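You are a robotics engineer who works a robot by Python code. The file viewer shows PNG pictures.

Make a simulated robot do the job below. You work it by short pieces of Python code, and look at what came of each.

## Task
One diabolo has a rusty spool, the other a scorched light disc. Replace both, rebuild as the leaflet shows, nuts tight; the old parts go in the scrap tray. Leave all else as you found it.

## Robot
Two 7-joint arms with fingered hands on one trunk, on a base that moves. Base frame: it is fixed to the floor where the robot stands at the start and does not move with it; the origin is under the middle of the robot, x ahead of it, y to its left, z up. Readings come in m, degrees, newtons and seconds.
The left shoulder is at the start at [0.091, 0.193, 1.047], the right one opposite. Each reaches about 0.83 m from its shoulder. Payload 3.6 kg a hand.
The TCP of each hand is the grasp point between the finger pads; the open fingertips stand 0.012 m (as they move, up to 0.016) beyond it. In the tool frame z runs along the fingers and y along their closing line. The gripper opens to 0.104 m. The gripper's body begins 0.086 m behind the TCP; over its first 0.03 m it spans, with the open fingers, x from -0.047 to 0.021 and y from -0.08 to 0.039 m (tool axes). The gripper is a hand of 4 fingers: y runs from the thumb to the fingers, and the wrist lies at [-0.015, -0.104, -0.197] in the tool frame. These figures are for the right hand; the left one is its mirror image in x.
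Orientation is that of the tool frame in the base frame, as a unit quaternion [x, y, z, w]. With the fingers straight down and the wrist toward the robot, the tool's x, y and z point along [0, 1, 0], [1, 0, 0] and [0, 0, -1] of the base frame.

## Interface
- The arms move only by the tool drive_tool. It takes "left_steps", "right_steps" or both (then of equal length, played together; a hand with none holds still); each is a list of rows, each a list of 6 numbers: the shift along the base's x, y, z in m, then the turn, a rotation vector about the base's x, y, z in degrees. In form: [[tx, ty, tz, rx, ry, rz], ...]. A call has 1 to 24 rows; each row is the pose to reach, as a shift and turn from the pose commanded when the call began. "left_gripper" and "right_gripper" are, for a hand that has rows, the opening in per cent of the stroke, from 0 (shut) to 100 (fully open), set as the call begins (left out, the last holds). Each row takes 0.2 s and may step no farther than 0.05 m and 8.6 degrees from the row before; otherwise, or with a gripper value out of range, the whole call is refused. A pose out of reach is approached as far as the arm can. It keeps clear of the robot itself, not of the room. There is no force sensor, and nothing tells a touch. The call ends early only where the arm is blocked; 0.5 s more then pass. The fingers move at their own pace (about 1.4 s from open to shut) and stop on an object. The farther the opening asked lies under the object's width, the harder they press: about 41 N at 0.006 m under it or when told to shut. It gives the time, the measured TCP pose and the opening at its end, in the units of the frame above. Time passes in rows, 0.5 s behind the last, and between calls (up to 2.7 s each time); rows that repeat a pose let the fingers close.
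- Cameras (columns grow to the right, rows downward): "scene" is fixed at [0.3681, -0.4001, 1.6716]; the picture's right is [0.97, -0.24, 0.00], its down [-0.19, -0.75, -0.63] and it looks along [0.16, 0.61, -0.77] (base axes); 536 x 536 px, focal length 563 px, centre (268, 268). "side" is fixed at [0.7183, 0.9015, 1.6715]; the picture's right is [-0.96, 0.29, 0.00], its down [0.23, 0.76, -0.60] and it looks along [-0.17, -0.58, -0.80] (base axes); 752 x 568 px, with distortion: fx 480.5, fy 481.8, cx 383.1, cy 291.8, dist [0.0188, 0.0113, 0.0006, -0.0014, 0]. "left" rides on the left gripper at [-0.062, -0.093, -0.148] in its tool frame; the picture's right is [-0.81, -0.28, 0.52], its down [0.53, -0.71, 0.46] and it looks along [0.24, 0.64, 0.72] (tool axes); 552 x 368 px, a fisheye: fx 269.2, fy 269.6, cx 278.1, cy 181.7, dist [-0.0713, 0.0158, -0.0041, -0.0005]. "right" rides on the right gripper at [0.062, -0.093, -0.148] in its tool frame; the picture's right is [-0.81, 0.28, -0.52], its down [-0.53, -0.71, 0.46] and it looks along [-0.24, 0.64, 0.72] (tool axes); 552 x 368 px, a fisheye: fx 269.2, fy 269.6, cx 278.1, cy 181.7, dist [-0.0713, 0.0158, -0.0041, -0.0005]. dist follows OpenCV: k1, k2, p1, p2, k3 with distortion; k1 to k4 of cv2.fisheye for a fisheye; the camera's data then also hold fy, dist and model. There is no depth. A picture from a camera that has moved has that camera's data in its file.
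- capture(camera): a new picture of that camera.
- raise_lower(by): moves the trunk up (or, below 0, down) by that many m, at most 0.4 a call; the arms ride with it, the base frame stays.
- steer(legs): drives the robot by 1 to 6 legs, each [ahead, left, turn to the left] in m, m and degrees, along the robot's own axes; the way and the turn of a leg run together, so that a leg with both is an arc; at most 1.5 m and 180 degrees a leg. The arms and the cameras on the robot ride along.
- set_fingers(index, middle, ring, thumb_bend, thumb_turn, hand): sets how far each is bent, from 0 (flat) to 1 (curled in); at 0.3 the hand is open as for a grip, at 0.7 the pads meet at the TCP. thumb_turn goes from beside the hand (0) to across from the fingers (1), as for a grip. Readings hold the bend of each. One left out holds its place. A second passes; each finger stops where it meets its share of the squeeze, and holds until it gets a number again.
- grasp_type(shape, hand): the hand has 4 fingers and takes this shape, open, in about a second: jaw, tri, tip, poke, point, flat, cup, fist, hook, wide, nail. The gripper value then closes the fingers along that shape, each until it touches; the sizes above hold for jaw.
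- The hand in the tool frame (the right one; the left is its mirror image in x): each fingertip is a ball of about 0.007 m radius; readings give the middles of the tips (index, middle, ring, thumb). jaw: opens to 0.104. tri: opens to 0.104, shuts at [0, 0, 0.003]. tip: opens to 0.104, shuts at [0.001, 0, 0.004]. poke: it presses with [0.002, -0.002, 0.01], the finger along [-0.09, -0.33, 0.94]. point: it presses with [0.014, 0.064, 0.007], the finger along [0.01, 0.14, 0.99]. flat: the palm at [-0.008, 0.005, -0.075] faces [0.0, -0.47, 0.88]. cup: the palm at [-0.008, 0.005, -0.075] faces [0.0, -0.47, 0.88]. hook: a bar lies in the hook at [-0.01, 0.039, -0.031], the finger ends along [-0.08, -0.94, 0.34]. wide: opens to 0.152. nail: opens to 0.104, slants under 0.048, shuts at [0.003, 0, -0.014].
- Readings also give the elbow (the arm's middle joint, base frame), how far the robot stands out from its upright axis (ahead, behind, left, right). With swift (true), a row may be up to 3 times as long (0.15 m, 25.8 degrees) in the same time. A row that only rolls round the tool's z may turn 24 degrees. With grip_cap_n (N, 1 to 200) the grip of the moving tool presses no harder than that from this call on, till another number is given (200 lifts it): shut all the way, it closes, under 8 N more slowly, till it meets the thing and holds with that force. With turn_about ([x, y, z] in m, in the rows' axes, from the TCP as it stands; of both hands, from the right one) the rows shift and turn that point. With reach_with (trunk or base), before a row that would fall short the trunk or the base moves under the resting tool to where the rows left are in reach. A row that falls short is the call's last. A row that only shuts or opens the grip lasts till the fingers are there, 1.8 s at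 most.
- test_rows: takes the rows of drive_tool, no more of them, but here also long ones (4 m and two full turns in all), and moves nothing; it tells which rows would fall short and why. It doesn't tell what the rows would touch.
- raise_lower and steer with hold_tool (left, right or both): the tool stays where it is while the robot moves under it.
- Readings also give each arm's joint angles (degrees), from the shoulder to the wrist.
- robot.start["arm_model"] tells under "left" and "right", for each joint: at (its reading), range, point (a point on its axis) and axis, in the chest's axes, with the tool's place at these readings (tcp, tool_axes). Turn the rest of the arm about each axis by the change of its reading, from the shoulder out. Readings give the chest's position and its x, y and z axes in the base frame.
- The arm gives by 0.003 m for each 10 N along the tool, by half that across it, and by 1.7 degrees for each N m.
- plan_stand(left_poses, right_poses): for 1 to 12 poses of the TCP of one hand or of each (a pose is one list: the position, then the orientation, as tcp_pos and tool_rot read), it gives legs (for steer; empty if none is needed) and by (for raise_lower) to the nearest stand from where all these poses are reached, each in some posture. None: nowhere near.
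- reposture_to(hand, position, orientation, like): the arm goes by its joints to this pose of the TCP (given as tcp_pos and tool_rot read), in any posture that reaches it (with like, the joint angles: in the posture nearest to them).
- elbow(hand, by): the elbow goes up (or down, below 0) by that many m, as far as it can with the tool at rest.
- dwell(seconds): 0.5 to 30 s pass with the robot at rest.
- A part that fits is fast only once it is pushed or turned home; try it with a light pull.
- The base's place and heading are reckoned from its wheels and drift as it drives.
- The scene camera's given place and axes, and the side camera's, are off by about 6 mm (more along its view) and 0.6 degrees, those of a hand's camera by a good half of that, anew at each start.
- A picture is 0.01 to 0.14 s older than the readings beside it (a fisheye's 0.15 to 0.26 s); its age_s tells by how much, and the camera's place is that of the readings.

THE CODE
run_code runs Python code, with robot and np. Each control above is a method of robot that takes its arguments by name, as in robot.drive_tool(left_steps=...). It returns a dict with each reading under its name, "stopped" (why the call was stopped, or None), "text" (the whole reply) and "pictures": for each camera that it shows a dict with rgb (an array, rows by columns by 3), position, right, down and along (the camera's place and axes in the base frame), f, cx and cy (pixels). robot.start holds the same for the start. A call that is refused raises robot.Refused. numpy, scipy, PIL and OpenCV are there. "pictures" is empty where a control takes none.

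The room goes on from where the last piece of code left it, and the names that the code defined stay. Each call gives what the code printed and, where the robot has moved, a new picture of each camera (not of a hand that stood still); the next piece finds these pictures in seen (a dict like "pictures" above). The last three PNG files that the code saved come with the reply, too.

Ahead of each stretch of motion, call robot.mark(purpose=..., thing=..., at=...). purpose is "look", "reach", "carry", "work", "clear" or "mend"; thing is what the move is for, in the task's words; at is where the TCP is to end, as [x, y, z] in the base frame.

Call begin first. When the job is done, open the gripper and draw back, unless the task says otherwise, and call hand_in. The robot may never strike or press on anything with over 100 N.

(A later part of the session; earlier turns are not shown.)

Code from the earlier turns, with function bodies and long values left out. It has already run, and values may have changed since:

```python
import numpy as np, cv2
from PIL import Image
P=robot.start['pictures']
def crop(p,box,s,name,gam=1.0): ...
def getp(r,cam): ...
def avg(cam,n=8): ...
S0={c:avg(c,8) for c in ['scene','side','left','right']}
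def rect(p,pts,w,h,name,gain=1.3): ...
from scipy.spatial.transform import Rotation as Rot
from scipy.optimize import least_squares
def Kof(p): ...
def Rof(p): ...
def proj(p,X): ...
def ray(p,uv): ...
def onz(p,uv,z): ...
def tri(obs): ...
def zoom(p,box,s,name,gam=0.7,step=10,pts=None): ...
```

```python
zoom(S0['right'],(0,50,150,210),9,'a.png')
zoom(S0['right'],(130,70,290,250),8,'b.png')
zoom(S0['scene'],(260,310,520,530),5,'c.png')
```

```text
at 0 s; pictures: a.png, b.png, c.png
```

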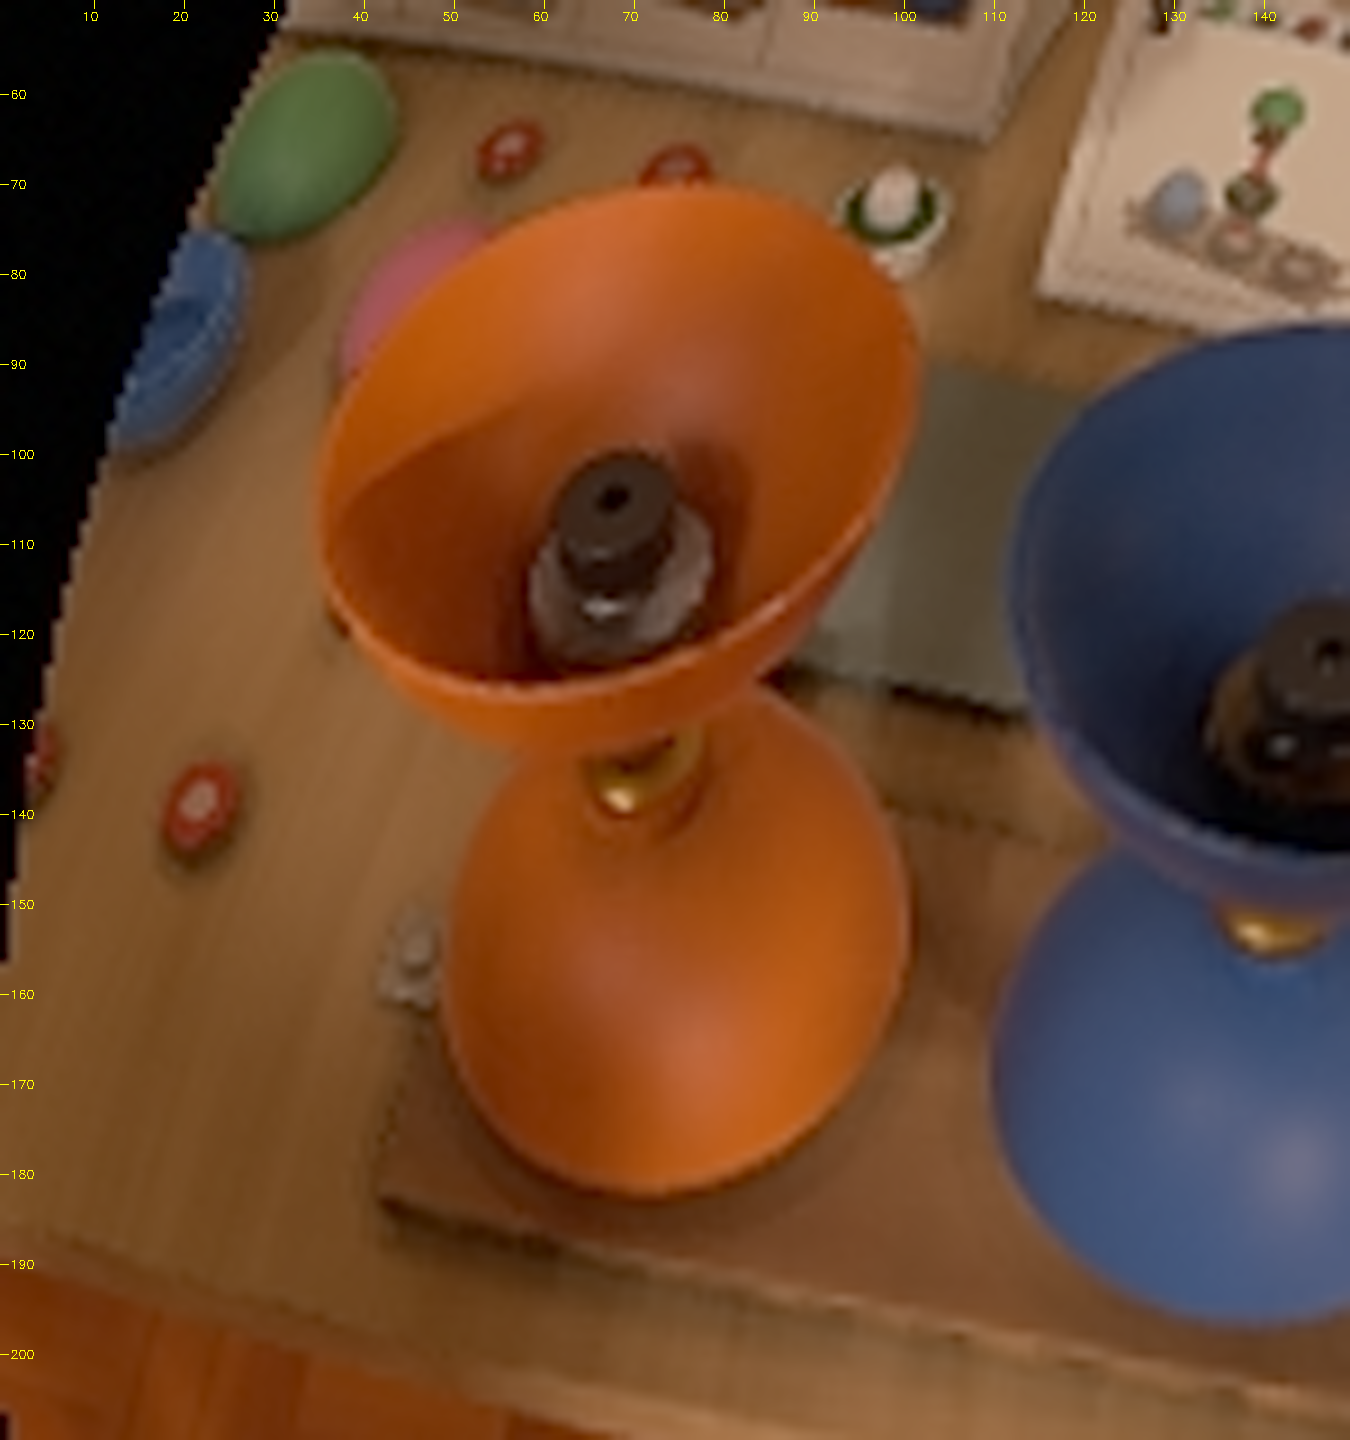

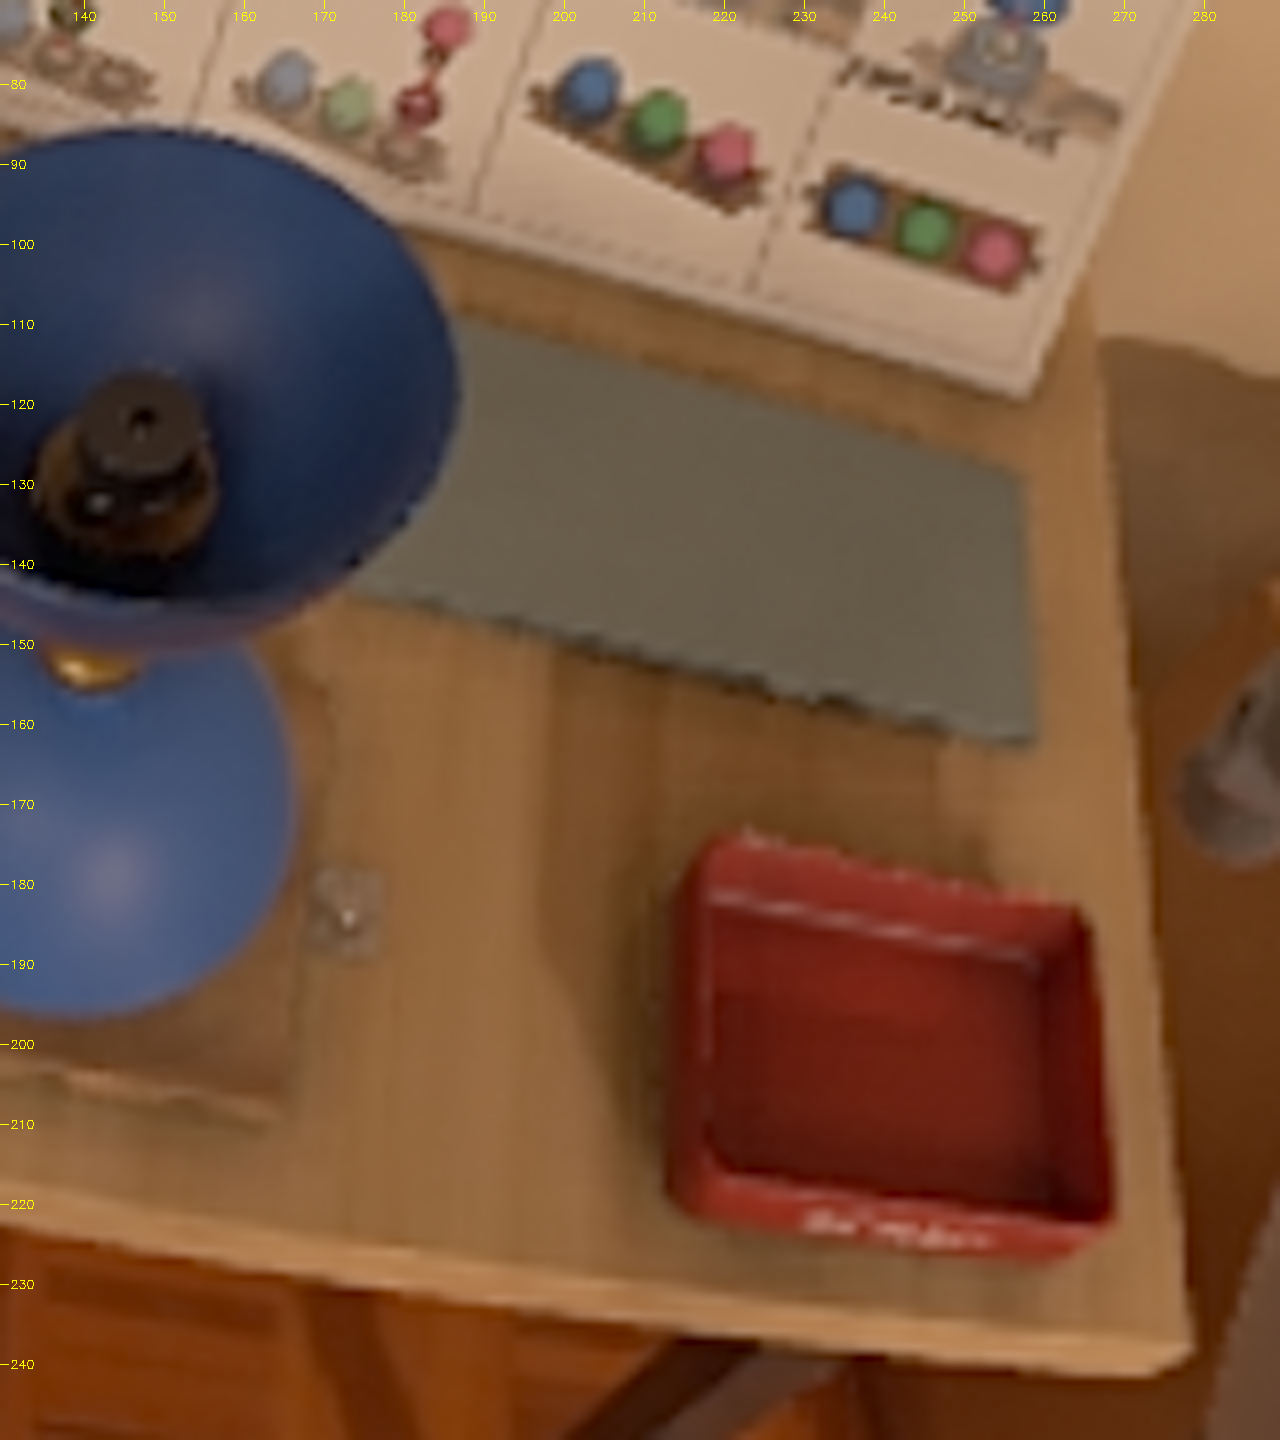

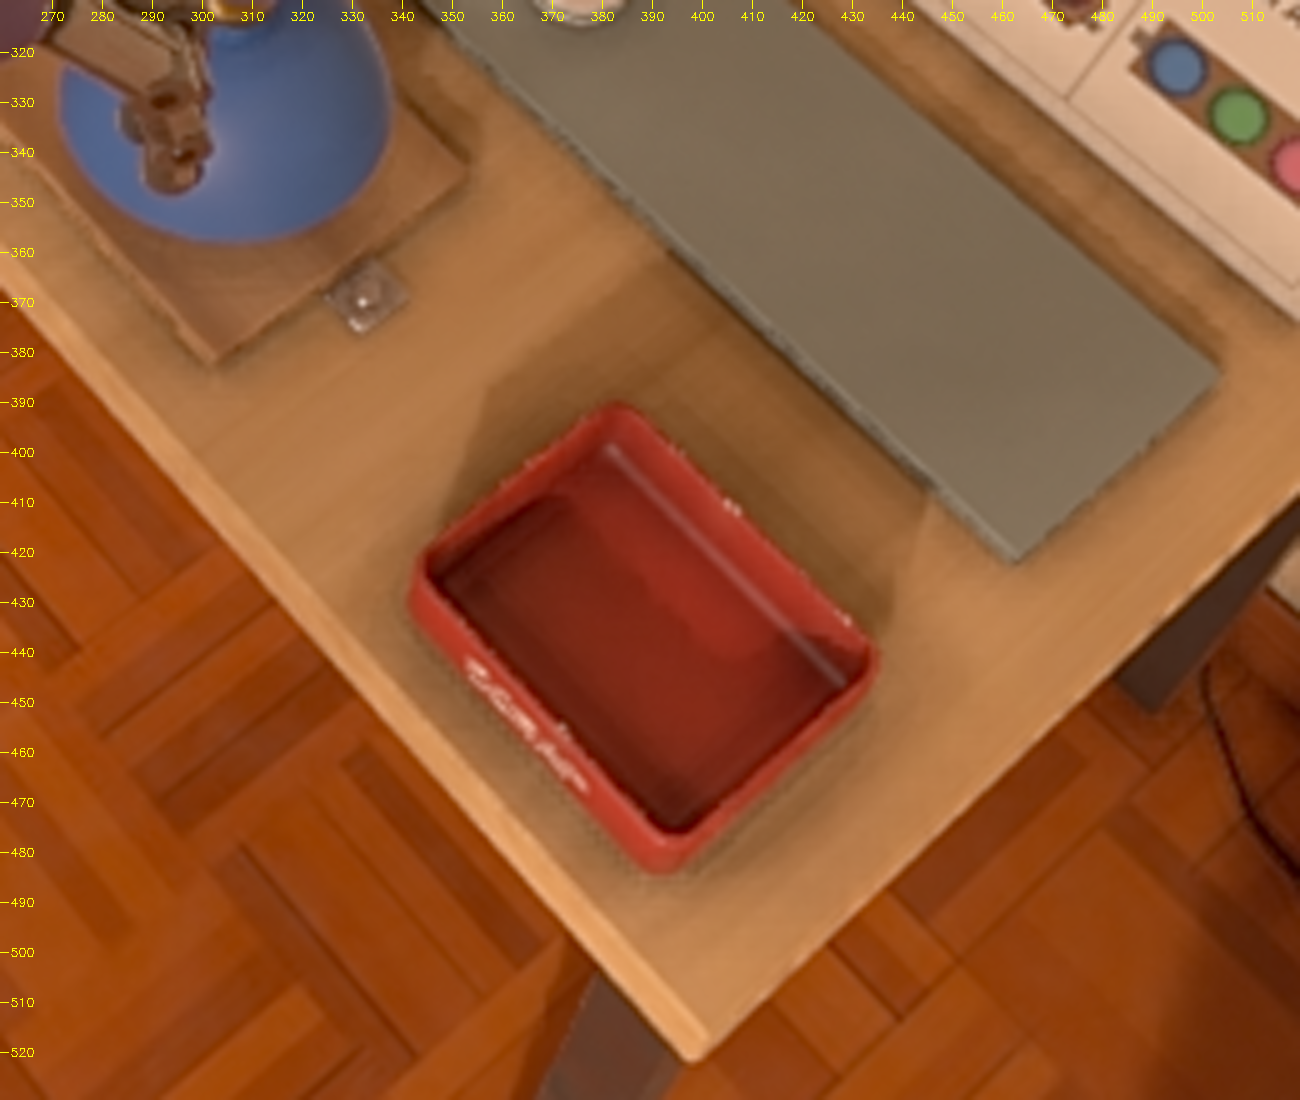

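```python
def Z(o,s): return lambda X,Y:(o[0]+(X+.5)/s-.5,o[1]+(Y+.5)/s-.5)
l=Z((270,50),6); s1=Z((215,190),8); s2=Z((260,310),5); d=Z((275,170),7); r1=Z((0,50),9); r2=Z((130,70),8)
OB={
'nutO':dict(left=l(512,695),scene=s1(321,327),side=d(820,481),right=r1(614,498)),
'nutB':dict(left=l(775,310),scene=s1(757,737),side=d(509,225),right=r1(1330,653)),
'disc':dict(left=l(579,411),scene=s1(1288,914),side=d(121,735)),
'spool':dict(scene=s1(1165,689),side=d(179,881)),
'ringA':dict(left=l(171,868),scene=s1(685,271),side=d(536,1292)),
'ringB':dict(left=l(241,782),scene=s1(796,369),side=d(443,1195)),
'pinA':dict(left=l(260,932),side=d(671,1190),scene=s1(645,445)),
'led':dict(left=l(101,705),scene=s1(1007,205),side=d(232,1365),right=r1(893,195)),
'cell1':dict(left=l(203,1122),side=d(895,1294)),
'cell2':dict(left=l(299,1283),right=r1(199,800)),
'matFL':dict(left=l(90,900),scene=s1(695,177),side=d(526,1427)),
'matNL':dict(left=l(270,1035),side=d(801,1215)),
'matFR':dict(left=l(745,49),scene=s2(1222,375),right=r2(1025,475)),
'matNR':dict(left=l(925,95),scene=s2(1015,560),right=r2(1036,742)),
'tab':dict(left=l(1290,172),scene=s2(695,1050),right=r2(1190,1350)),
'stNR':dict(left=l(1063,540),scene=s2(213,360),right=r2(285,1108)),
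'stNL':dict(left=l(668,1188),right=r1(380,1195)),
'stFR':dict(scene=s2(468,172),side=d(283,563)),
'boltL':dict(left=l(515,1127),side=d(976,985),right=r1(418,952)),
'boltR':dict(scene=s2(365,297),right=r2(346,913)),
}
for k,o in OB.items():
    X,e=tri([(S0[c],uv) for c,uv in o.items()]); print(k,X,dict(zip(o,e)))
```

```text
nutO [0.5059 0.2574 0.9547] {'left': array([-1.4,  1.2]), 'scene': array([-2.3,  0.3]), 'side': array([-0.3, -0.4]), 'right': array([ 2.6, -0.8])}
nutB [0.5659 0.1267 0.9548] {'left': array([-1. ,  1.5]), 'scene': array([-2.3, -0.2]), 'side': array([-0.1, -0.2]), 'right': array([ 3.4, -0.6])}
disc [0.7192 0.1581 0.798 ] {'left': array([-0.3,  0.7]), 'scene': array([-0.6,  0.2]), 'side': array([-1. , -0.7])}
spool [0.7124 0.228  0.8013] {'scene': array([-1.1,  0.1]), 'side': array([-0.9, -0.1])}
ringA [0.6399 0.4012 0.7927] {'left': array([-0.5,  0.5]), 'scene': array([-0.9,  0.4]), 'side': array([-1.4, -0.5])}
ringB [0.6584 0.3603 0.792 ] {'left': array([-0.4,  0.4]), 'scene': array([-1. ,  0.4]), 'side': array([-1.3, -0.4])}
pinA [0.6033 0.3714 0.7757] {'left': array([ 3.5, -2. ]), 'side': array([-7.2,  2.2]), 'scene': array([-8.9, -3.1])}
led [0.7291 0.4022 0.7969] {'left': array([-1. ,  1.5]), 'scene': array([-1.8, -0.3]), 'side': array([-0.3, -0.4]), 'right': array([ 2.4, -0.2])}
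cell1 [0.5354 0.4295 0.786 ] {'left': array([-0.3,  1. ]), 'side': array([-1. , -0.5])}
cell2 [0.4528 0.4114 0.8025] {'left': array([0.7, 0.8]), 'right': array([ 0.4, -1. ])}
matFL [0.6537 0.4402 0.7864] {'left': array([-0.7,  0.4]), 'scene': array([-1.2,  0.6]), 'side': array([-1.6, -0.5])}
matNL [0.5541 0.3936 0.7839] {'left': array([-0.3,  1.2]), 'side': array([-1.1, -0.6])}
matFR [ 0.8765 -0.0495  0.7878] {'left': array([-1. ,  0.9]), 'scene': array([-1.7, -0.9]), 'right': array([2.4, 0.7])}
matNR [ 0.7772 -0.0934  0.7872] {'left': array([-0.6,  1.3]), 'scene': array([-1.2, -1.4]), 'right': array([2.6, 0.5])}
tab [ 0.6204 -0.2089  0.7791] {'left': array([0.2, 1.6]), 'scene': array([ 0.9, -2.7]), 'right': array([2.2, 0.8])}
stNR [0.5378 0.0389 0.7944] {'left': array([-0.4,  1.3]), 'scene': array([-1.2, -1.2]), 'right': array([2.7, 0. ])}
stNL [0.4182 0.2876 0.8015] {'left': array([0.6, 0.7]), 'right': array([ 0.3, -0.8])}
stFR [0.6506 0.0905 0.7872] {'scene': array([-1.,  0.]), 'side': array([-0.8, -0.1])}
boltL [0.4718 0.3293 0.7852] {'left': array([-1.3,  1.6]), 'side': array([ 0.5, -0.8]), 'right': array([ 1.6, -0. ])}
boltR [0.6042 0.0596 0.7683] {'scene': array([-0.2,  0.2]), 'right': array([-0. , -0.3])}
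at 0 s; pictures: none, as the robot has not moved
```

```python
OB['pinA'].pop('scene')
OB['pinB']=dict(side=d(576,1096),scene=s1(645,445))
def adj(p,v):
    # v: shift (camera axes) and rotation (camera axes, rad)
    q=dict(p); R=Rof(p); q['position']=p['position']+R.T@v[:3]
    R2=Rot.from_rotvec(v[3:]).as_matrix().T@R
    q['right'],q['down'],q['along']=R2; return q
cams=['scene','side','left','right']
sig={'scene':[.004,.004,.006]+[np.radians(.4)]*3,'side':[.004,.004,.006]+[np.radians(.4)]*3,'left':[.002,.002,.003]+[np.radians(.25)]*3,'right':[.002,.002,.003]+[np.radians(.25)]*3}
keys=list(OB)
X0=np.array([tri([(S0[c],uv) for c,uv in OB[k].items()])[0] for k in keys])
def res(x):
    C={c:adj(S0[c],x[6*i:6*i+6]) for i,c in enumerate(cams)}
    X=x[24:].reshape(-1,3); r=[]
    for k,Xk in zip(keys,X):
        w=0.25 if k in('nutO','nutB','disc','spool') else 0.6
        for c,uv in OB[k].items(): r+=list((proj(C[c],Xk)[0]-uv)/w)
    for i,c in enumerate(cams): r+=list(x[6*i:6*i+6]/sig[c])
    return np.array(r)
sol=least_squares(res,np.r_[np.zeros(24),X0.ravel()],loss='soft_l1',x_scale=0.01)
CA={c:sol.x[6*i:6*i+6] for i,c in enumerate(cams)}
C0={c:adj(S0[c],CA[c]) for c in cams}
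PT=dict(zip(keys,sol.x[24:].reshape(-1,3)))
for c in cams: print(c,CA[c][:3],np.degrees(CA[c][3:]))
for k in keys: print(k,PT[k],{c:np.round(proj(C0[c],PT[k])[0]-uv,1) for c,uv in OB[k].items()})
def circ(c,r,z=None,n=60):
    a=np.linspace(0,2*np.pi,n,endpoint=False); return np.c_[c[0]+r*np.cos(a),c[1]+r*np.sin(a),np.full(n,c[2] if z is None else z)]
def fitcirc(obs,c0,r0,fixz=None):
    def f(x):
        z=x[2] if fixz is None else fixz
        return np.array([np.linalg.norm(onz(p,uv,z)[:2]-x[:2])-x[3] for p,uv in obs])
    s=least_squares(f,np.r_[c0,r0]); return s.x,np.abs(s.fun).max()
rimO=[(C0['scene'],s1(*q)) for q in [(39,272),(320,67),(598,265),(320,470),(120,130),(530,130),(130,420),(500,420)]]+[(C0['side'],d(*q)) for q in [(616,440),(830,286),(1026,430),(810,590)]]+[(C0['left'],l(*q)) for q in [(270,690),(540,459),(719,630),(450,868)]]
print('rimO',fitcirc(rimO,PT['nutO']+[0,0,.02],.06))
rimB=[(C0['scene'],s1(*q)) for q in [(463,675),(750,449),(1064,680),(770,908)]]+[(C0['side'],d(*q)) for q in [(308,182),(510,45),(703,172),(500,312)]]+[(C0['left'],l(*q)) for q in [(567,290),(780,129),(960,270),(740,418)]]
print('rimB',fitcirc(rimB,PT['nutB']+[0,0,.02],.06))
print('nutO',fitcirc([(C0['scene'],s1(*q)) for q in [(264,333),(322,289),(381,333),(322,376)]],PT['nutO'],.012,PT['nutO'][2]))
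print('disc',fitcirc([(C0['scene'],s1(*q)) for q in [(1204,912),(1288,844),(1371,917),(1288,984)]],PT['disc'],.012,PT['disc'][2]))
print('spool',fitcirc([(C0['scene'],s1(*q)) for q in [(1125,687),(1164,654),(1204,688),(1164,720)]],PT['spool'],.012,PT['spool'][2]))
print('ring',fitcirc([(C0['scene'],s1(*q)) for q in [(642,268),(685,232),(729,268),(685,303)]],PT['ringA'],.012,PT['ringA'][2]))
```

```text
scene [-0.0019  0.0014  0.0037] [ 0.021  -0.0968 -0.5628]
side [0.0003 0.0006 0.0021] [ 0.0374 -0.0409  0.0106]
left [-0.0011  0.0011  0.0002] [-0.2318 -0.0771  0.0937]
right [ 0.0035 -0.0002  0.0008] [-0.0886  0.2257  0.0544]
nutO [0.5058 0.2574 0.9532] {'left': array([-0.1, -0.2]), 'scene': array([-0.,  0.]), 'side': array([-0.,  0.]), 'right': array([-0.1,  0.1])}
nutB [0.5659 0.1265 0.9538] {'left': array([0. , 0.1]), 'scene': array([-0.1,  0.1]), 'side': array([-0.,  0.]), 'right': array([ 0.1, -0.2])}
disc [0.7175 0.1605 0.7979] {'left': array([-0. ,  0.1]), 'scene': array([ 0., -0.]), 'side': array([-0., -0.])}
spool [0.7105 0.2292 0.802 ] {'scene': array([ 0., -0.]), 'side': array([0., 0.])}
ringA [0.6375 0.4027 0.7926] {'left': array([0.2, 0.1]), 'scene': array([ 0.2, -0.2]), 'side': array([0.1, 0. ])}
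ringB [0.6561 0.3619 0.7919] {'left': array([ 0.2, -0.2]), 'scene': array([-0. , -0.1]), 'side': array([0.1, 0.1])}
pinA [0.5896 0.3807 0.7931] {'left': array([ 0., -0.]), 'side': array([0., 0.])}
led [0.7284 0.4024 0.7964] {'left': array([-0.1,  0.3]), 'scene': array([ 0.4, -0.1]), 'side': array([ 0.1, -0.1]), 'right': array([0., 0.])}
cell1 [0.5345 0.4312 0.787 ] {'left': array([-0.,  0.]), 'side': array([-0., -0.])}
cell2 [0.4591 0.4202 0.7857] {'left': array([0.1, 0.1]), 'right': array([ 0.1, -0.2])}
matFL [0.6511 0.4417 0.7864] {'left': array([-0. , -0.1]), 'scene': array([-0.1,  0. ]), 'side': array([-0.,  0.])}
matNL [0.5531 0.3954 0.7848] {'left': array([-0. ,  0.2]), 'side': array([-0.2, -0.1])}
matFR [ 0.8757 -0.0483  0.7892] {'left': array([-0.8, -0.6]), 'scene': array([-0.2,  0.4]), 'right': array([-0.2, -0.1])}
matNR [ 0.7767 -0.0927  0.7878] {'left': array([-0.2, -0.2]), 'scene': array([-0.1,  0.1]), 'right': array([-0.1,  0. ])}
tab [ 0.6193 -0.2095  0.7797] {'left': array([1.1, 0.1]), 'scene': array([ 0.8, -0.5]), 'right': array([-0.2,  1. ])}
stNR [0.5386 0.0386 0.7915] {'left': array([0.2, 0.1]), 'scene': array([ 0.2, -0.2]), 'right': array([0. , 0.1])}
stNL [0.4229 0.292  0.7859] {'left': array([0., 0.]), 'right': array([ 0., -0.])}
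stFR [0.6497 0.0916 0.7879] {'scene': array([-0.1,  0. ]), 'side': array([-0.2, -0. ])}
boltL [0.473  0.3294 0.7828] {'left': array([-0.3, -0.2]), 'side': array([ 0.2, -0. ]), 'right': array([0.1, 0.3])}
boltR [0.5984 0.053  0.7841] {'scene': array([-0.1,  0.1]), 'right': array([ 0. , -0.2])}
pinB [0.6089 0.3414 0.796 ] {'side': array([-0., -0.]), 'scene': array([-0.,  0.])}
rimO (array([0.5061, 0.2574, 0.974 , 0.0597]), np.float64(0.001228757813934854))
rimB (array([0.5658, 0.1268, 0.9749, 0.0592]), np.float64(0.001466581097714921))
nutO (array([0.5059, 0.2559, 0.9532, 0.0128]), np.float64(0.00010628908685363786))
disc (array([0.7174, 0.1609, 0.8017, 0.0202]), np.float64(0.0004173591597378713))
spool (array([0.7105, 0.23  , 0.802 , 0.0101]), np.float64(0.00037591186671688016))
ring (array([0.6375, 0.4037, 0.7947, 0.0125]), np.float64(0.0007793713506216125))
at 0 s; pictures: none, as the robot has not moved
```

```python
AM=robot.start['arm_model']
def fk(hand,q,full=False):
    m=AM[hand]; R=np.eye(3); t=np.zeros(3); pts=[]; ax=[]
    for i in range(7):
        a=np.array(m['axis'][i]); a=a/np.linalg.norm(a); p=np.array(m['point'][i])
        pts.append(R@p+t); ax.append(R@a)
        Ri=cv2.Rodrigues(a*np.radians(q[i]-m['at'][i]))[0]
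        t=t+R@(p-Ri@p); R=R@Ri
    P_=R@np.array(m['tcp'])+t; Rt=R@np.array(m['tool_axes']).T
    return (P_,Rt,np.array(pts),np.array(ax)) if full else (P_,Rt)
def ik(hand,P_,Rt,q0,it=60,mid=0.0):
    rg=np.array(AM[hand]['range']); q=np.array(q0,float); c=rg.mean(1); h=(rg[:,1]-rg[:,0])/2
    for k in range(it):
        p,R,pts,ax=fk(hand,q,True)
        e=np.r_[P_-p,0.2*cv2.Rodrigues(Rt@R.T)[0].ravel()]
        J=np.r_[np.cross(ax,p-pts).T,0.2*ax.T]
        Ji=J.T@np.linalg.inv(J@J.T+1e-4*np.eye(6))
        dq=np.degrees(Ji@e)
        if mid and k<it-10:
            g=-((q-c)/h)**5*mid; dq+=(np.eye(7)-Ji@J)@g
        elif np.linalg.norm(e)<2e-4: break
        dq*=min(1,15/max(np.abs(dq).max(),1e-9))
        q=np.clip(q+dq,rg[:,0]+1,rg[:,1]-1)
    return q,np.linalg.norm(e)
def Rdown(yaw):  # tool y points along heading yaw (deg)
    a=np.radians(yaw); y=np.array([np.cos(a),np.sin(a),0]); z=np.array([0,0,-1.]); return np.c_[np.cross(y,z),y,z]
st=robot.start
CP=np.array(st['chest position']); CAx=np.array(st['chest axes']).T
p,R=fk('right',st['right_joint angles']); print(CP+CAx@p,CAx@R)
TH=24.6; nv=np.array([np.cos(np.radians(TH)),np.sin(np.radians(TH)),0]); tv=np.array([-nv[1],nv[0],0])
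for k in PT: print(k,np.array([PT[k]@nv,PT[k]@tv,PT[k][2]]))
def yawrange(hand,P_,cp,cax,y0):
    out=[]
    q0=[40,40,0,90,0,0,0] 
    best=None
    for s in ([40,50,-20,90,90,-70,60],[80,40,-60,90,90,-90,80],[49,106,41,115,110,-98,35]):
        q,e=ik(hand,cax.T@(P_-cp),cax.T@Rdown(y0),s,mid=8)
        if e<1e-3: best=q;break
    if best is None: return None
    for sg in(-1,1):
        q=best;y=y0
        while abs(y-y0)<250:
            q2,e=ik(hand,cax.T@(P_-cp),cax.T@Rdown(y+sg*10),q,it=25,mid=8)
            if e>1e-3: break
            q=q2;y+=sg*10
        out.append(y)
    return out
for dz in(0,0.12,0.24):
  for x in (0.42,0.5,0.57):
    print(dz,x,[yawrange('right',np.array([x,y,0.945]),CP+[0,0,dz],CAx,45) for y in(0.1,0,-0.12)],[yawrange('right',np.array([x+0.17,y,0.795]),CP+[0,0,dz],CAx,45) for y in(0.15,0,-0.15)])
```

```text
[ 0.4169 -0.0491  1.1228] [[ 0.0015  1.     -0.0002]
 [ 1.     -0.0016 -0.0001]
 [-0.0001 -0.0002 -1.    ]]
nutO [0.5671 0.0235 0.9532]
nutB [ 0.5672 -0.1206  0.9538]
disc [ 0.7192 -0.1527  0.7979]
spool [ 0.7414 -0.0874  0.802 ]
ringA [0.7472 0.1007 0.7926]
ringB [0.7472 0.0559 0.7919]
pinA [0.6946 0.1007 0.7931]
led [0.8298 0.0626 0.7964]
cell1 [0.6655 0.1695 0.787 ]
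cell2 [0.5924 0.191  0.7857]
matFL [0.7758 0.1306 0.7864]
matNL [0.6675 0.1293 0.7848]
matFR [ 0.7761 -0.4084  0.7892]
matNR [ 0.6676 -0.4077  0.7878]
tab [ 0.4759 -0.4482  0.7797]
stNR [ 0.5058 -0.1891  0.7915]
stNL [0.5061 0.0895 0.7859]
stFR [ 0.6288 -0.1872  0.7879]
boltL [0.5672 0.1026 0.7828]
boltR [ 0.5662 -0.2009  0.7841]
pinB [0.6958 0.057  0.796 ]
0 0.42 [[-85, 185], [-85, 195], [-85, 185]] [[-35, 105], [-105, 135], [-135, 145]]
0 0.5 [[-75, 155], [-105, 165], [-115, 155]] [[-5, 65], [-65, 85], [-95, 85]]
0 0.57 [[-65, 125], [-85, 135], [-105, 135]] [None, [-25, 45], [-55, 45]]
0.12 0.42 [[-75, 255], [-65, 255], [35, 255]] [[-25, 95], [-85, 115], [-65, 125]]
0.12 0.5 [[-95, 175], [-95, 195], [-95, 225]] [[5, 45], [-55, 75], [-85, 75]]
0.12 0.57 [[-65, 125], [-105, 155], [-125, 155]] [None, None, None]
0.24 0.42 [[-5, 245], [-5, 255], [-25, 255]] [[-5, 55], [-65, 85], [-95, 95]]
0.24 0.5 [[-85, 165], [-95, 225], [-35, 225]] [None, None, [-55, 45]]
0.24 0.57 [[-55, 115], [-105, 135], [-125, 155]] [None, None, None]
at 0 s; pictures: none, as the robot has not moved
```

```python
def show(r,keys=('stopped','t','robot x, y, heading','chest position')):
    print({k:r[k] for k in keys if k in r})
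robot.mark(purpose='reach',thing='nut of the blue diabolo',at=[0.566,0.127,1.05])
r=robot.steer(legs=[[0.122,0.028,24.6]])
print(r['text'])
```

```text
t: 2.0
left_tcp_pos: [0.3003, 0.5013, 1.1482]
left_tool_rot: [0.543, 0.84, 0.0, 0.0]
left_gripper_width: 0.1037
left_shape: jaw
left_bend: [0.3, 0.3, 0.3, 0.3, 0.97]
left_fingertips: [[-0.006, 0.0582, 0.0029], [0.0108, 0.0589, 0.0037], [0.0277, 0.0603, 0.0008], [-0.0003, -0.059, 0.0016]]
left_joint angles: [49.3, 106.2, 41.1, 115.2, 110.9, -98.5, 35.5]
left_elbow: [-0.0095, 0.532, 1.1534]
right_tcp_pos: [0.5111, 0.1806, 1.1228]
right_tool_rot: [0.543, 0.84, 0.0, 0.0]
right_gripper_width: 0.1035
right_shape: jaw
right_bend: [0.3, 0.3, 0.3, 0.3, 0.97]
right_fingertips: [[0.0058, 0.0578, 0.003], [-0.0113, 0.0592, 0.0038], [-0.0273, 0.0589, 0.0], [0.0001, -0.0594, 0.0018]]
right_joint angles: [152.0, 28.7, -61.4, 114.4, 91.1, -115.2, 83.7]
right_elbow: [0.5522, -0.0994, 1.1875]
trunk travel left (down, up): [-0.275, 0.261]
robot x, y, heading: [0.1119, 0.0557, 24.1]
stands out: [0.494, 0.288, 0.56, 0.391]
chest position: [0.1777, 0.0838, 1.06]
chest axes: [[0.7423, 0.3342, -0.5808], [-0.4106, 0.9118, -0.0001], [0.5295, 0.2386, 0.814]]
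at 2 s; pictures: scene, right, left, side
```

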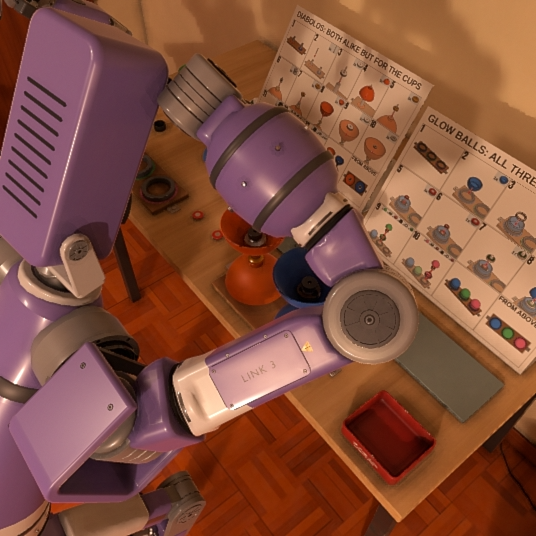

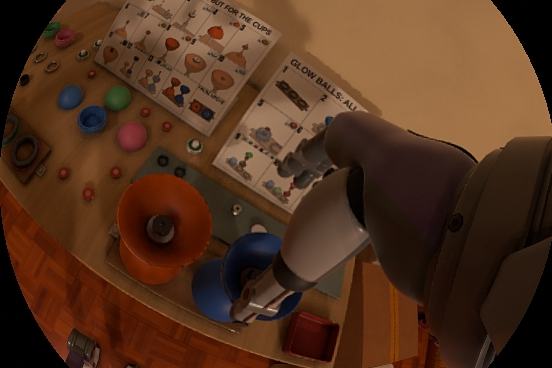

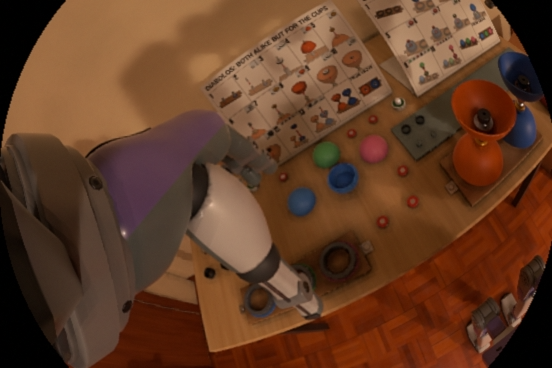

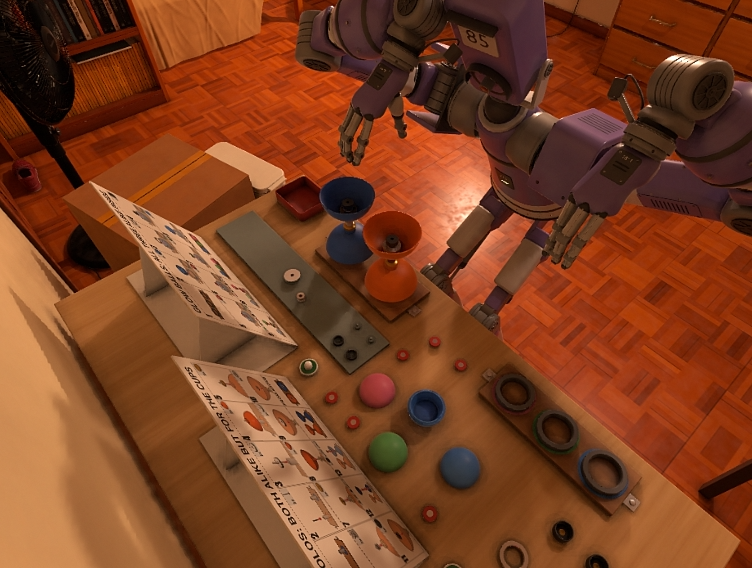

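```python
S1={c:avg(c,8) for c in ['scene','side','left','right']}
zoom(S1['right'],(105,130,285,300),8,'a.png')
zoom(S1['left'],(370,40,552,210),8,'b.png')
zoom(S1['right'],(85,0,290,145),7,'c.png',step=0)
for c in('left','right'):
    q=adj(S1[c],CA[c]); print(c,{k:np.round(proj(q,PT[k])[0],1) for k in('nutO','nutB','ringA','ringB','pinA','pinB','spool','led','cell1','cell2')})
```

```text
left {'nutO': array([484.6, 113.6]), 'nutB': array([523.4,  78.7]), 'ringA': array([405.9, 129.3]), 'ringB': array([419.7, 119.8]), 'pinA': array([418.9, 143.5]), 'pinB': array([432.3, 132.4]), 'spool': array([459.3,  90.8]), 'led': array([397.9, 101.2]), 'cell1': array([402.9, 170.6]), 'cell2': array([412.9, 201.8])}
right {'nutO': array([161.1, 224.4]), 'nutB': array([257.4, 277.8]), 'ringA': array([161.3, 160.2]), 'ringB': array([178.4, 171.7]), 'pinA': array([148.4, 178.2]), 'pinB': array([166.4, 188.7]), 'spool': array([236.2, 207.8]), 'led': array([194.2, 143.5]), 'cell1': array([114.6, 171.8]), 'cell2': array([ 86.9, 193.6])}
at 2 s; pictures: a.png, b.png, c.png
```

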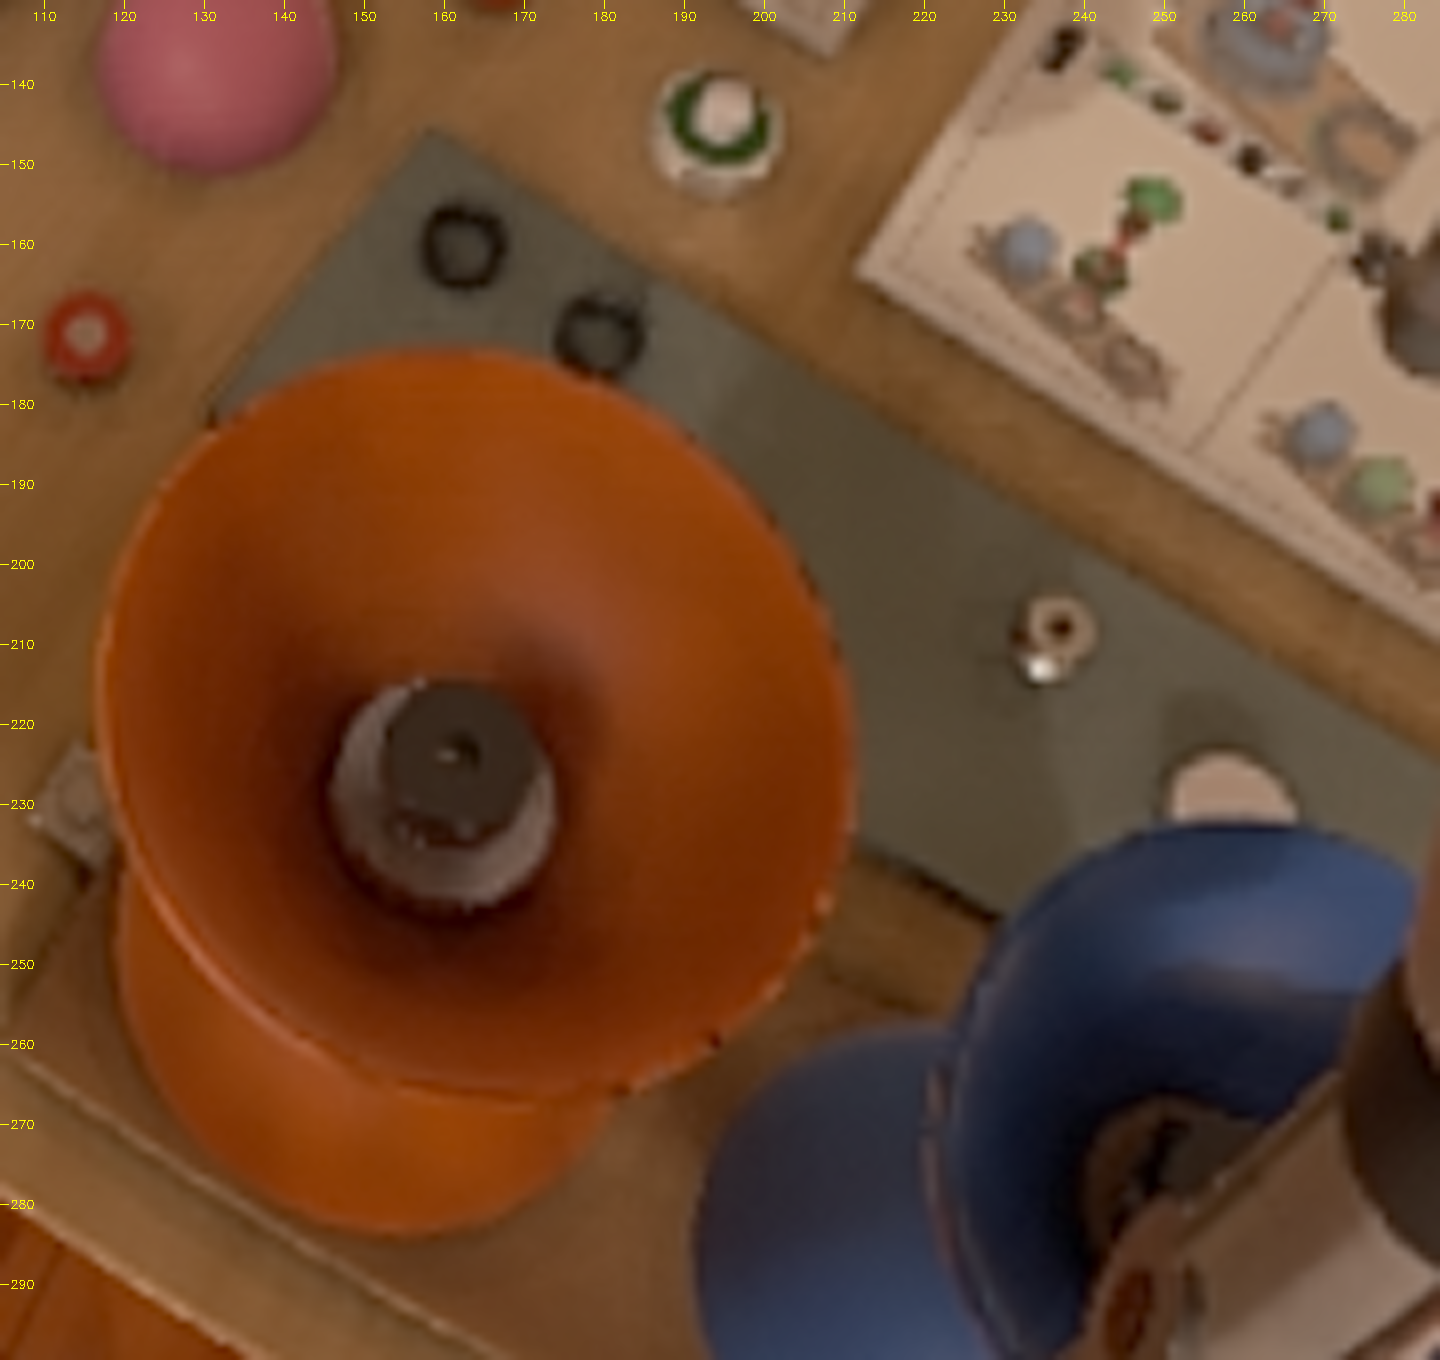

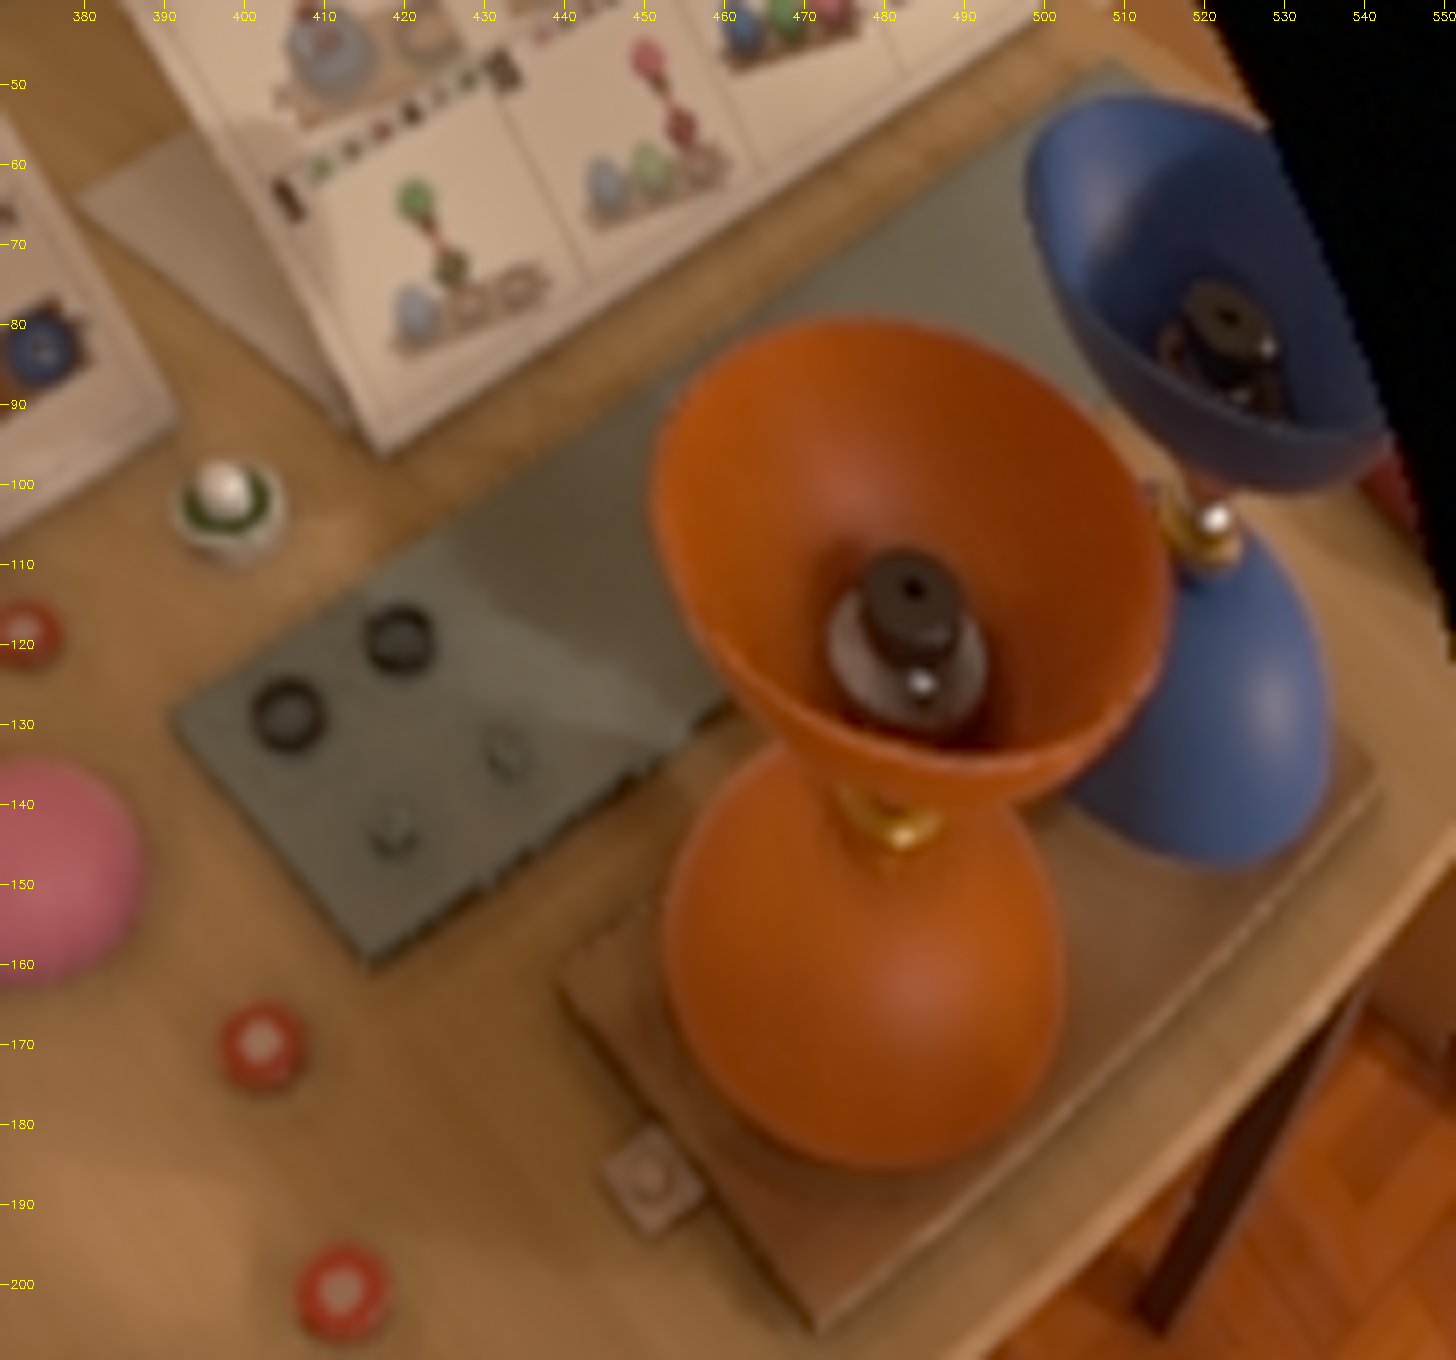

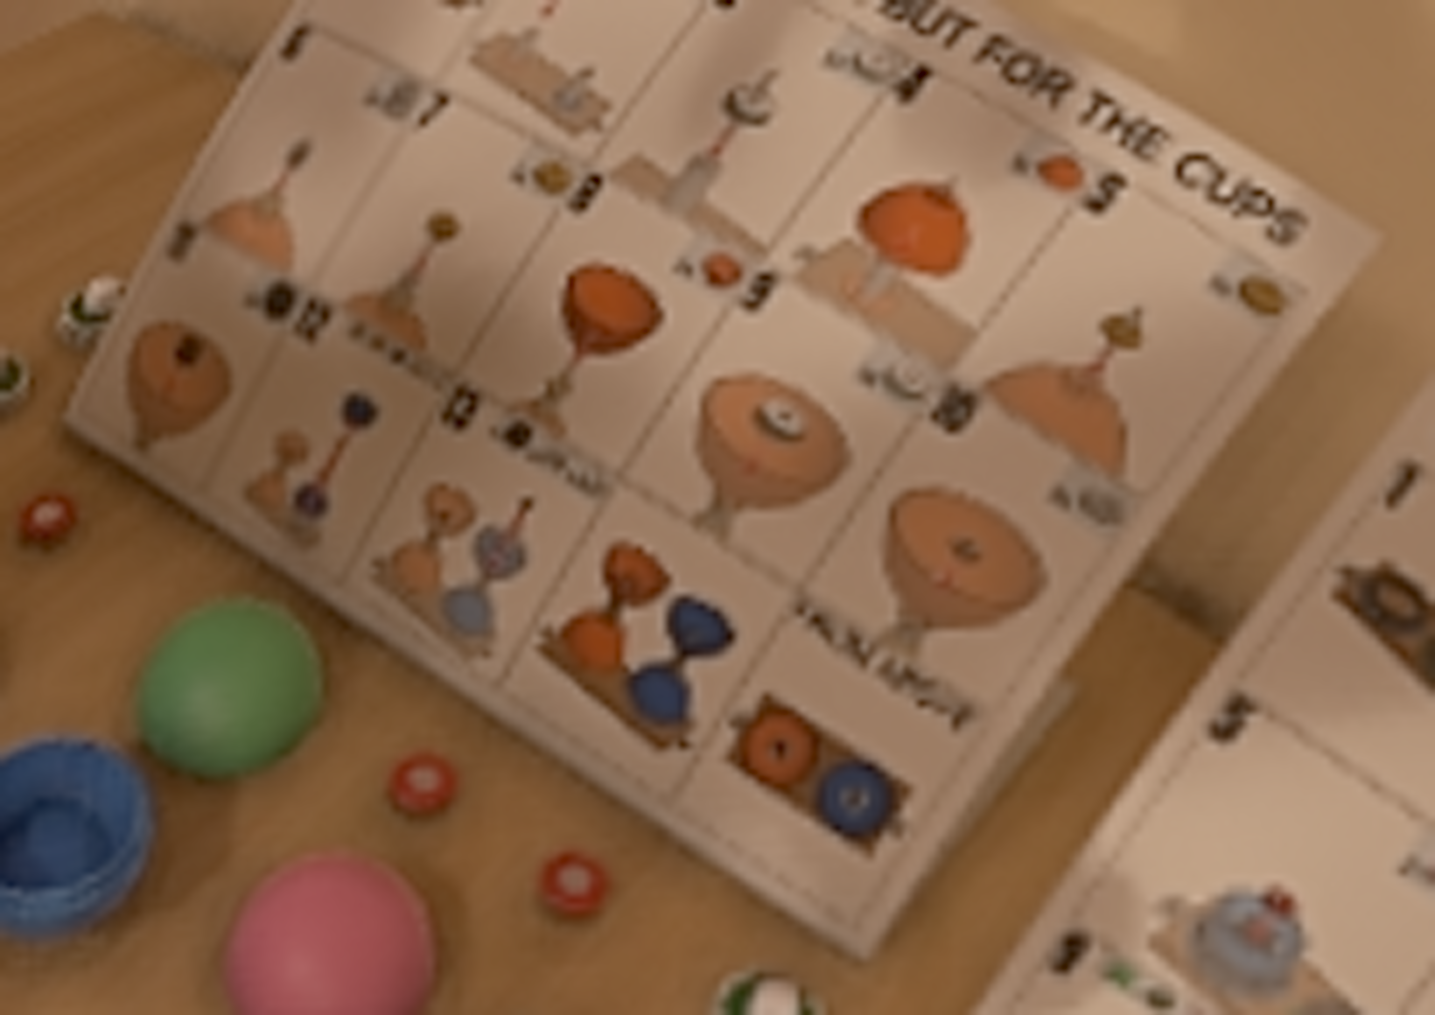

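```python
from scipy.spatial.transform import Slerp
LAST=r
def W(n,t,z): return n*nv+t*tv+np.array([0,0,z])
def Tn(P_): P_=np.array(P_); return np.array([P_@nv,P_@tv,P_[2]])
def RY(yaw): return Rdown(yaw+TH)
CMD={}
def sync(h,r=None):
    r=r or LAST
    CMD[h]=[np.array(r[h+'_tcp_pos'],float),Rot.from_quat(r[h+'_tool_rot']).as_matrix()]
sync('left');sync('right')
for h in CMD: CMD[h][1]=Rdown(24.2)
def yawof(R): return (np.degrees(np.arctan2(R[1,1],R[0,1]))-TH+120)%360-120
def rows_of(h,poses):
    p0,R0=CMD[h]
    return [list(map(float,np.r_[p-p0,Rot.from_matrix(R@R0.T).as_rotvec(degrees=True)])) for p,R in poses]
def test(h,poses):
    r=robot.test_rows(**{h+'_steps':rows_of(h,poses)}); return r['text']
NB=PT['nutB'].copy(); NO=PT['nutO'].copy()
for nm,N in(('B',NB),('O',NO)):
  g=np.r_[N[:2],0.945]
  print(nm,test('right',[(g+[0,0,.08],RY(0))]+[(g,RY(y)) for y in range(0,-121,-20)]))
  print(nm,test('right',[(g+[0,0,.08],RY(-30))]+[(g,RY(y)) for y in range(-60,241,20)]))
print(test('right',[(W(.6,-.2,1.05),RY(60)),(W(.72,-.2,1.0),RY(70)),(W(.72,-.153,.795),RY(70)),(W(.741,-.087,.795),RY(70)),(W(.741,-.087,.795),RY(90)),(W(.695,.057,.795),RY(90)),(W(.747,.056,.795),RY(90)),(W(.747,.1,.795),RY(90))]))
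```

```text
B right hand would fall short: row 8 (row 8: joint 1, 7 at its end (1 is at the shoulder); short by 0.001 m and 10.0 degrees; another posture of the arm reaches the last pose; with reach_with the robot looks for a place from which the rows are in reach)
right fingertips at the last pose, as now bent (base frame): [[0.566, 0.067, 0.942], [0.549, 0.068, 0.941], [0.532, 0.07, 0.945], [0.571, 0.184, 0.943]]
B right hand would fall short: row 14, 15, 16, 17 (row 14: joint 1, 7 at its end (1 is at the shoulder); short by 0.003 m and 70.0 degrees; another posture of the arm reaches the last pose; with reach_with the robot looks for a place from which the rows are in reach)
right fingertips at the last pose, as now bent (base frame): [[0.566, 0.067, 0.942], [0.549, 0.068, 0.941], [0.532, 0.07, 0.945], [0.571, 0.184, 0.943]]
O right hand would fall short: row 1, 2, 8 (row 1: the arm would meet the robot's body; short by 0.111 m and 0.0 degrees; another posture of the arm reaches the last pose; with reach_with the robot looks for a place from which the rows are in reach)
right fingertips at the last pose, as now bent (base frame): [[0.506, 0.198, 0.942], [0.489, 0.199, 0.941], [0.472, 0.2, 0.945], [0.511, 0.315, 0.943]]
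O right hand would fall short: row 1, 2, 3, 4, 5, 14, 15, 16, 17 (row 1: the arm would meet the robot's body; short by 0.121 m and 29.0 degrees; another posture of the arm reaches the last pose; with reach_with the robot looks for a place from which the rows are in reach)
right fingertips at the last pose, as now bent (base frame): [[0.506, 0.198, 0.942], [0.489, 0.199, 0.941], [0.472, 0.2, 0.945], [0.511, 0.315, 0.943]]
every row is in reach
right fingertips at the last pose, as now bent (base frame): [[0.608, 0.451, 0.792], [0.623, 0.459, 0.791], [0.639, 0.466, 0.795], [0.662, 0.347, 0.793]]
at 2 s; pictures: scene, side
```

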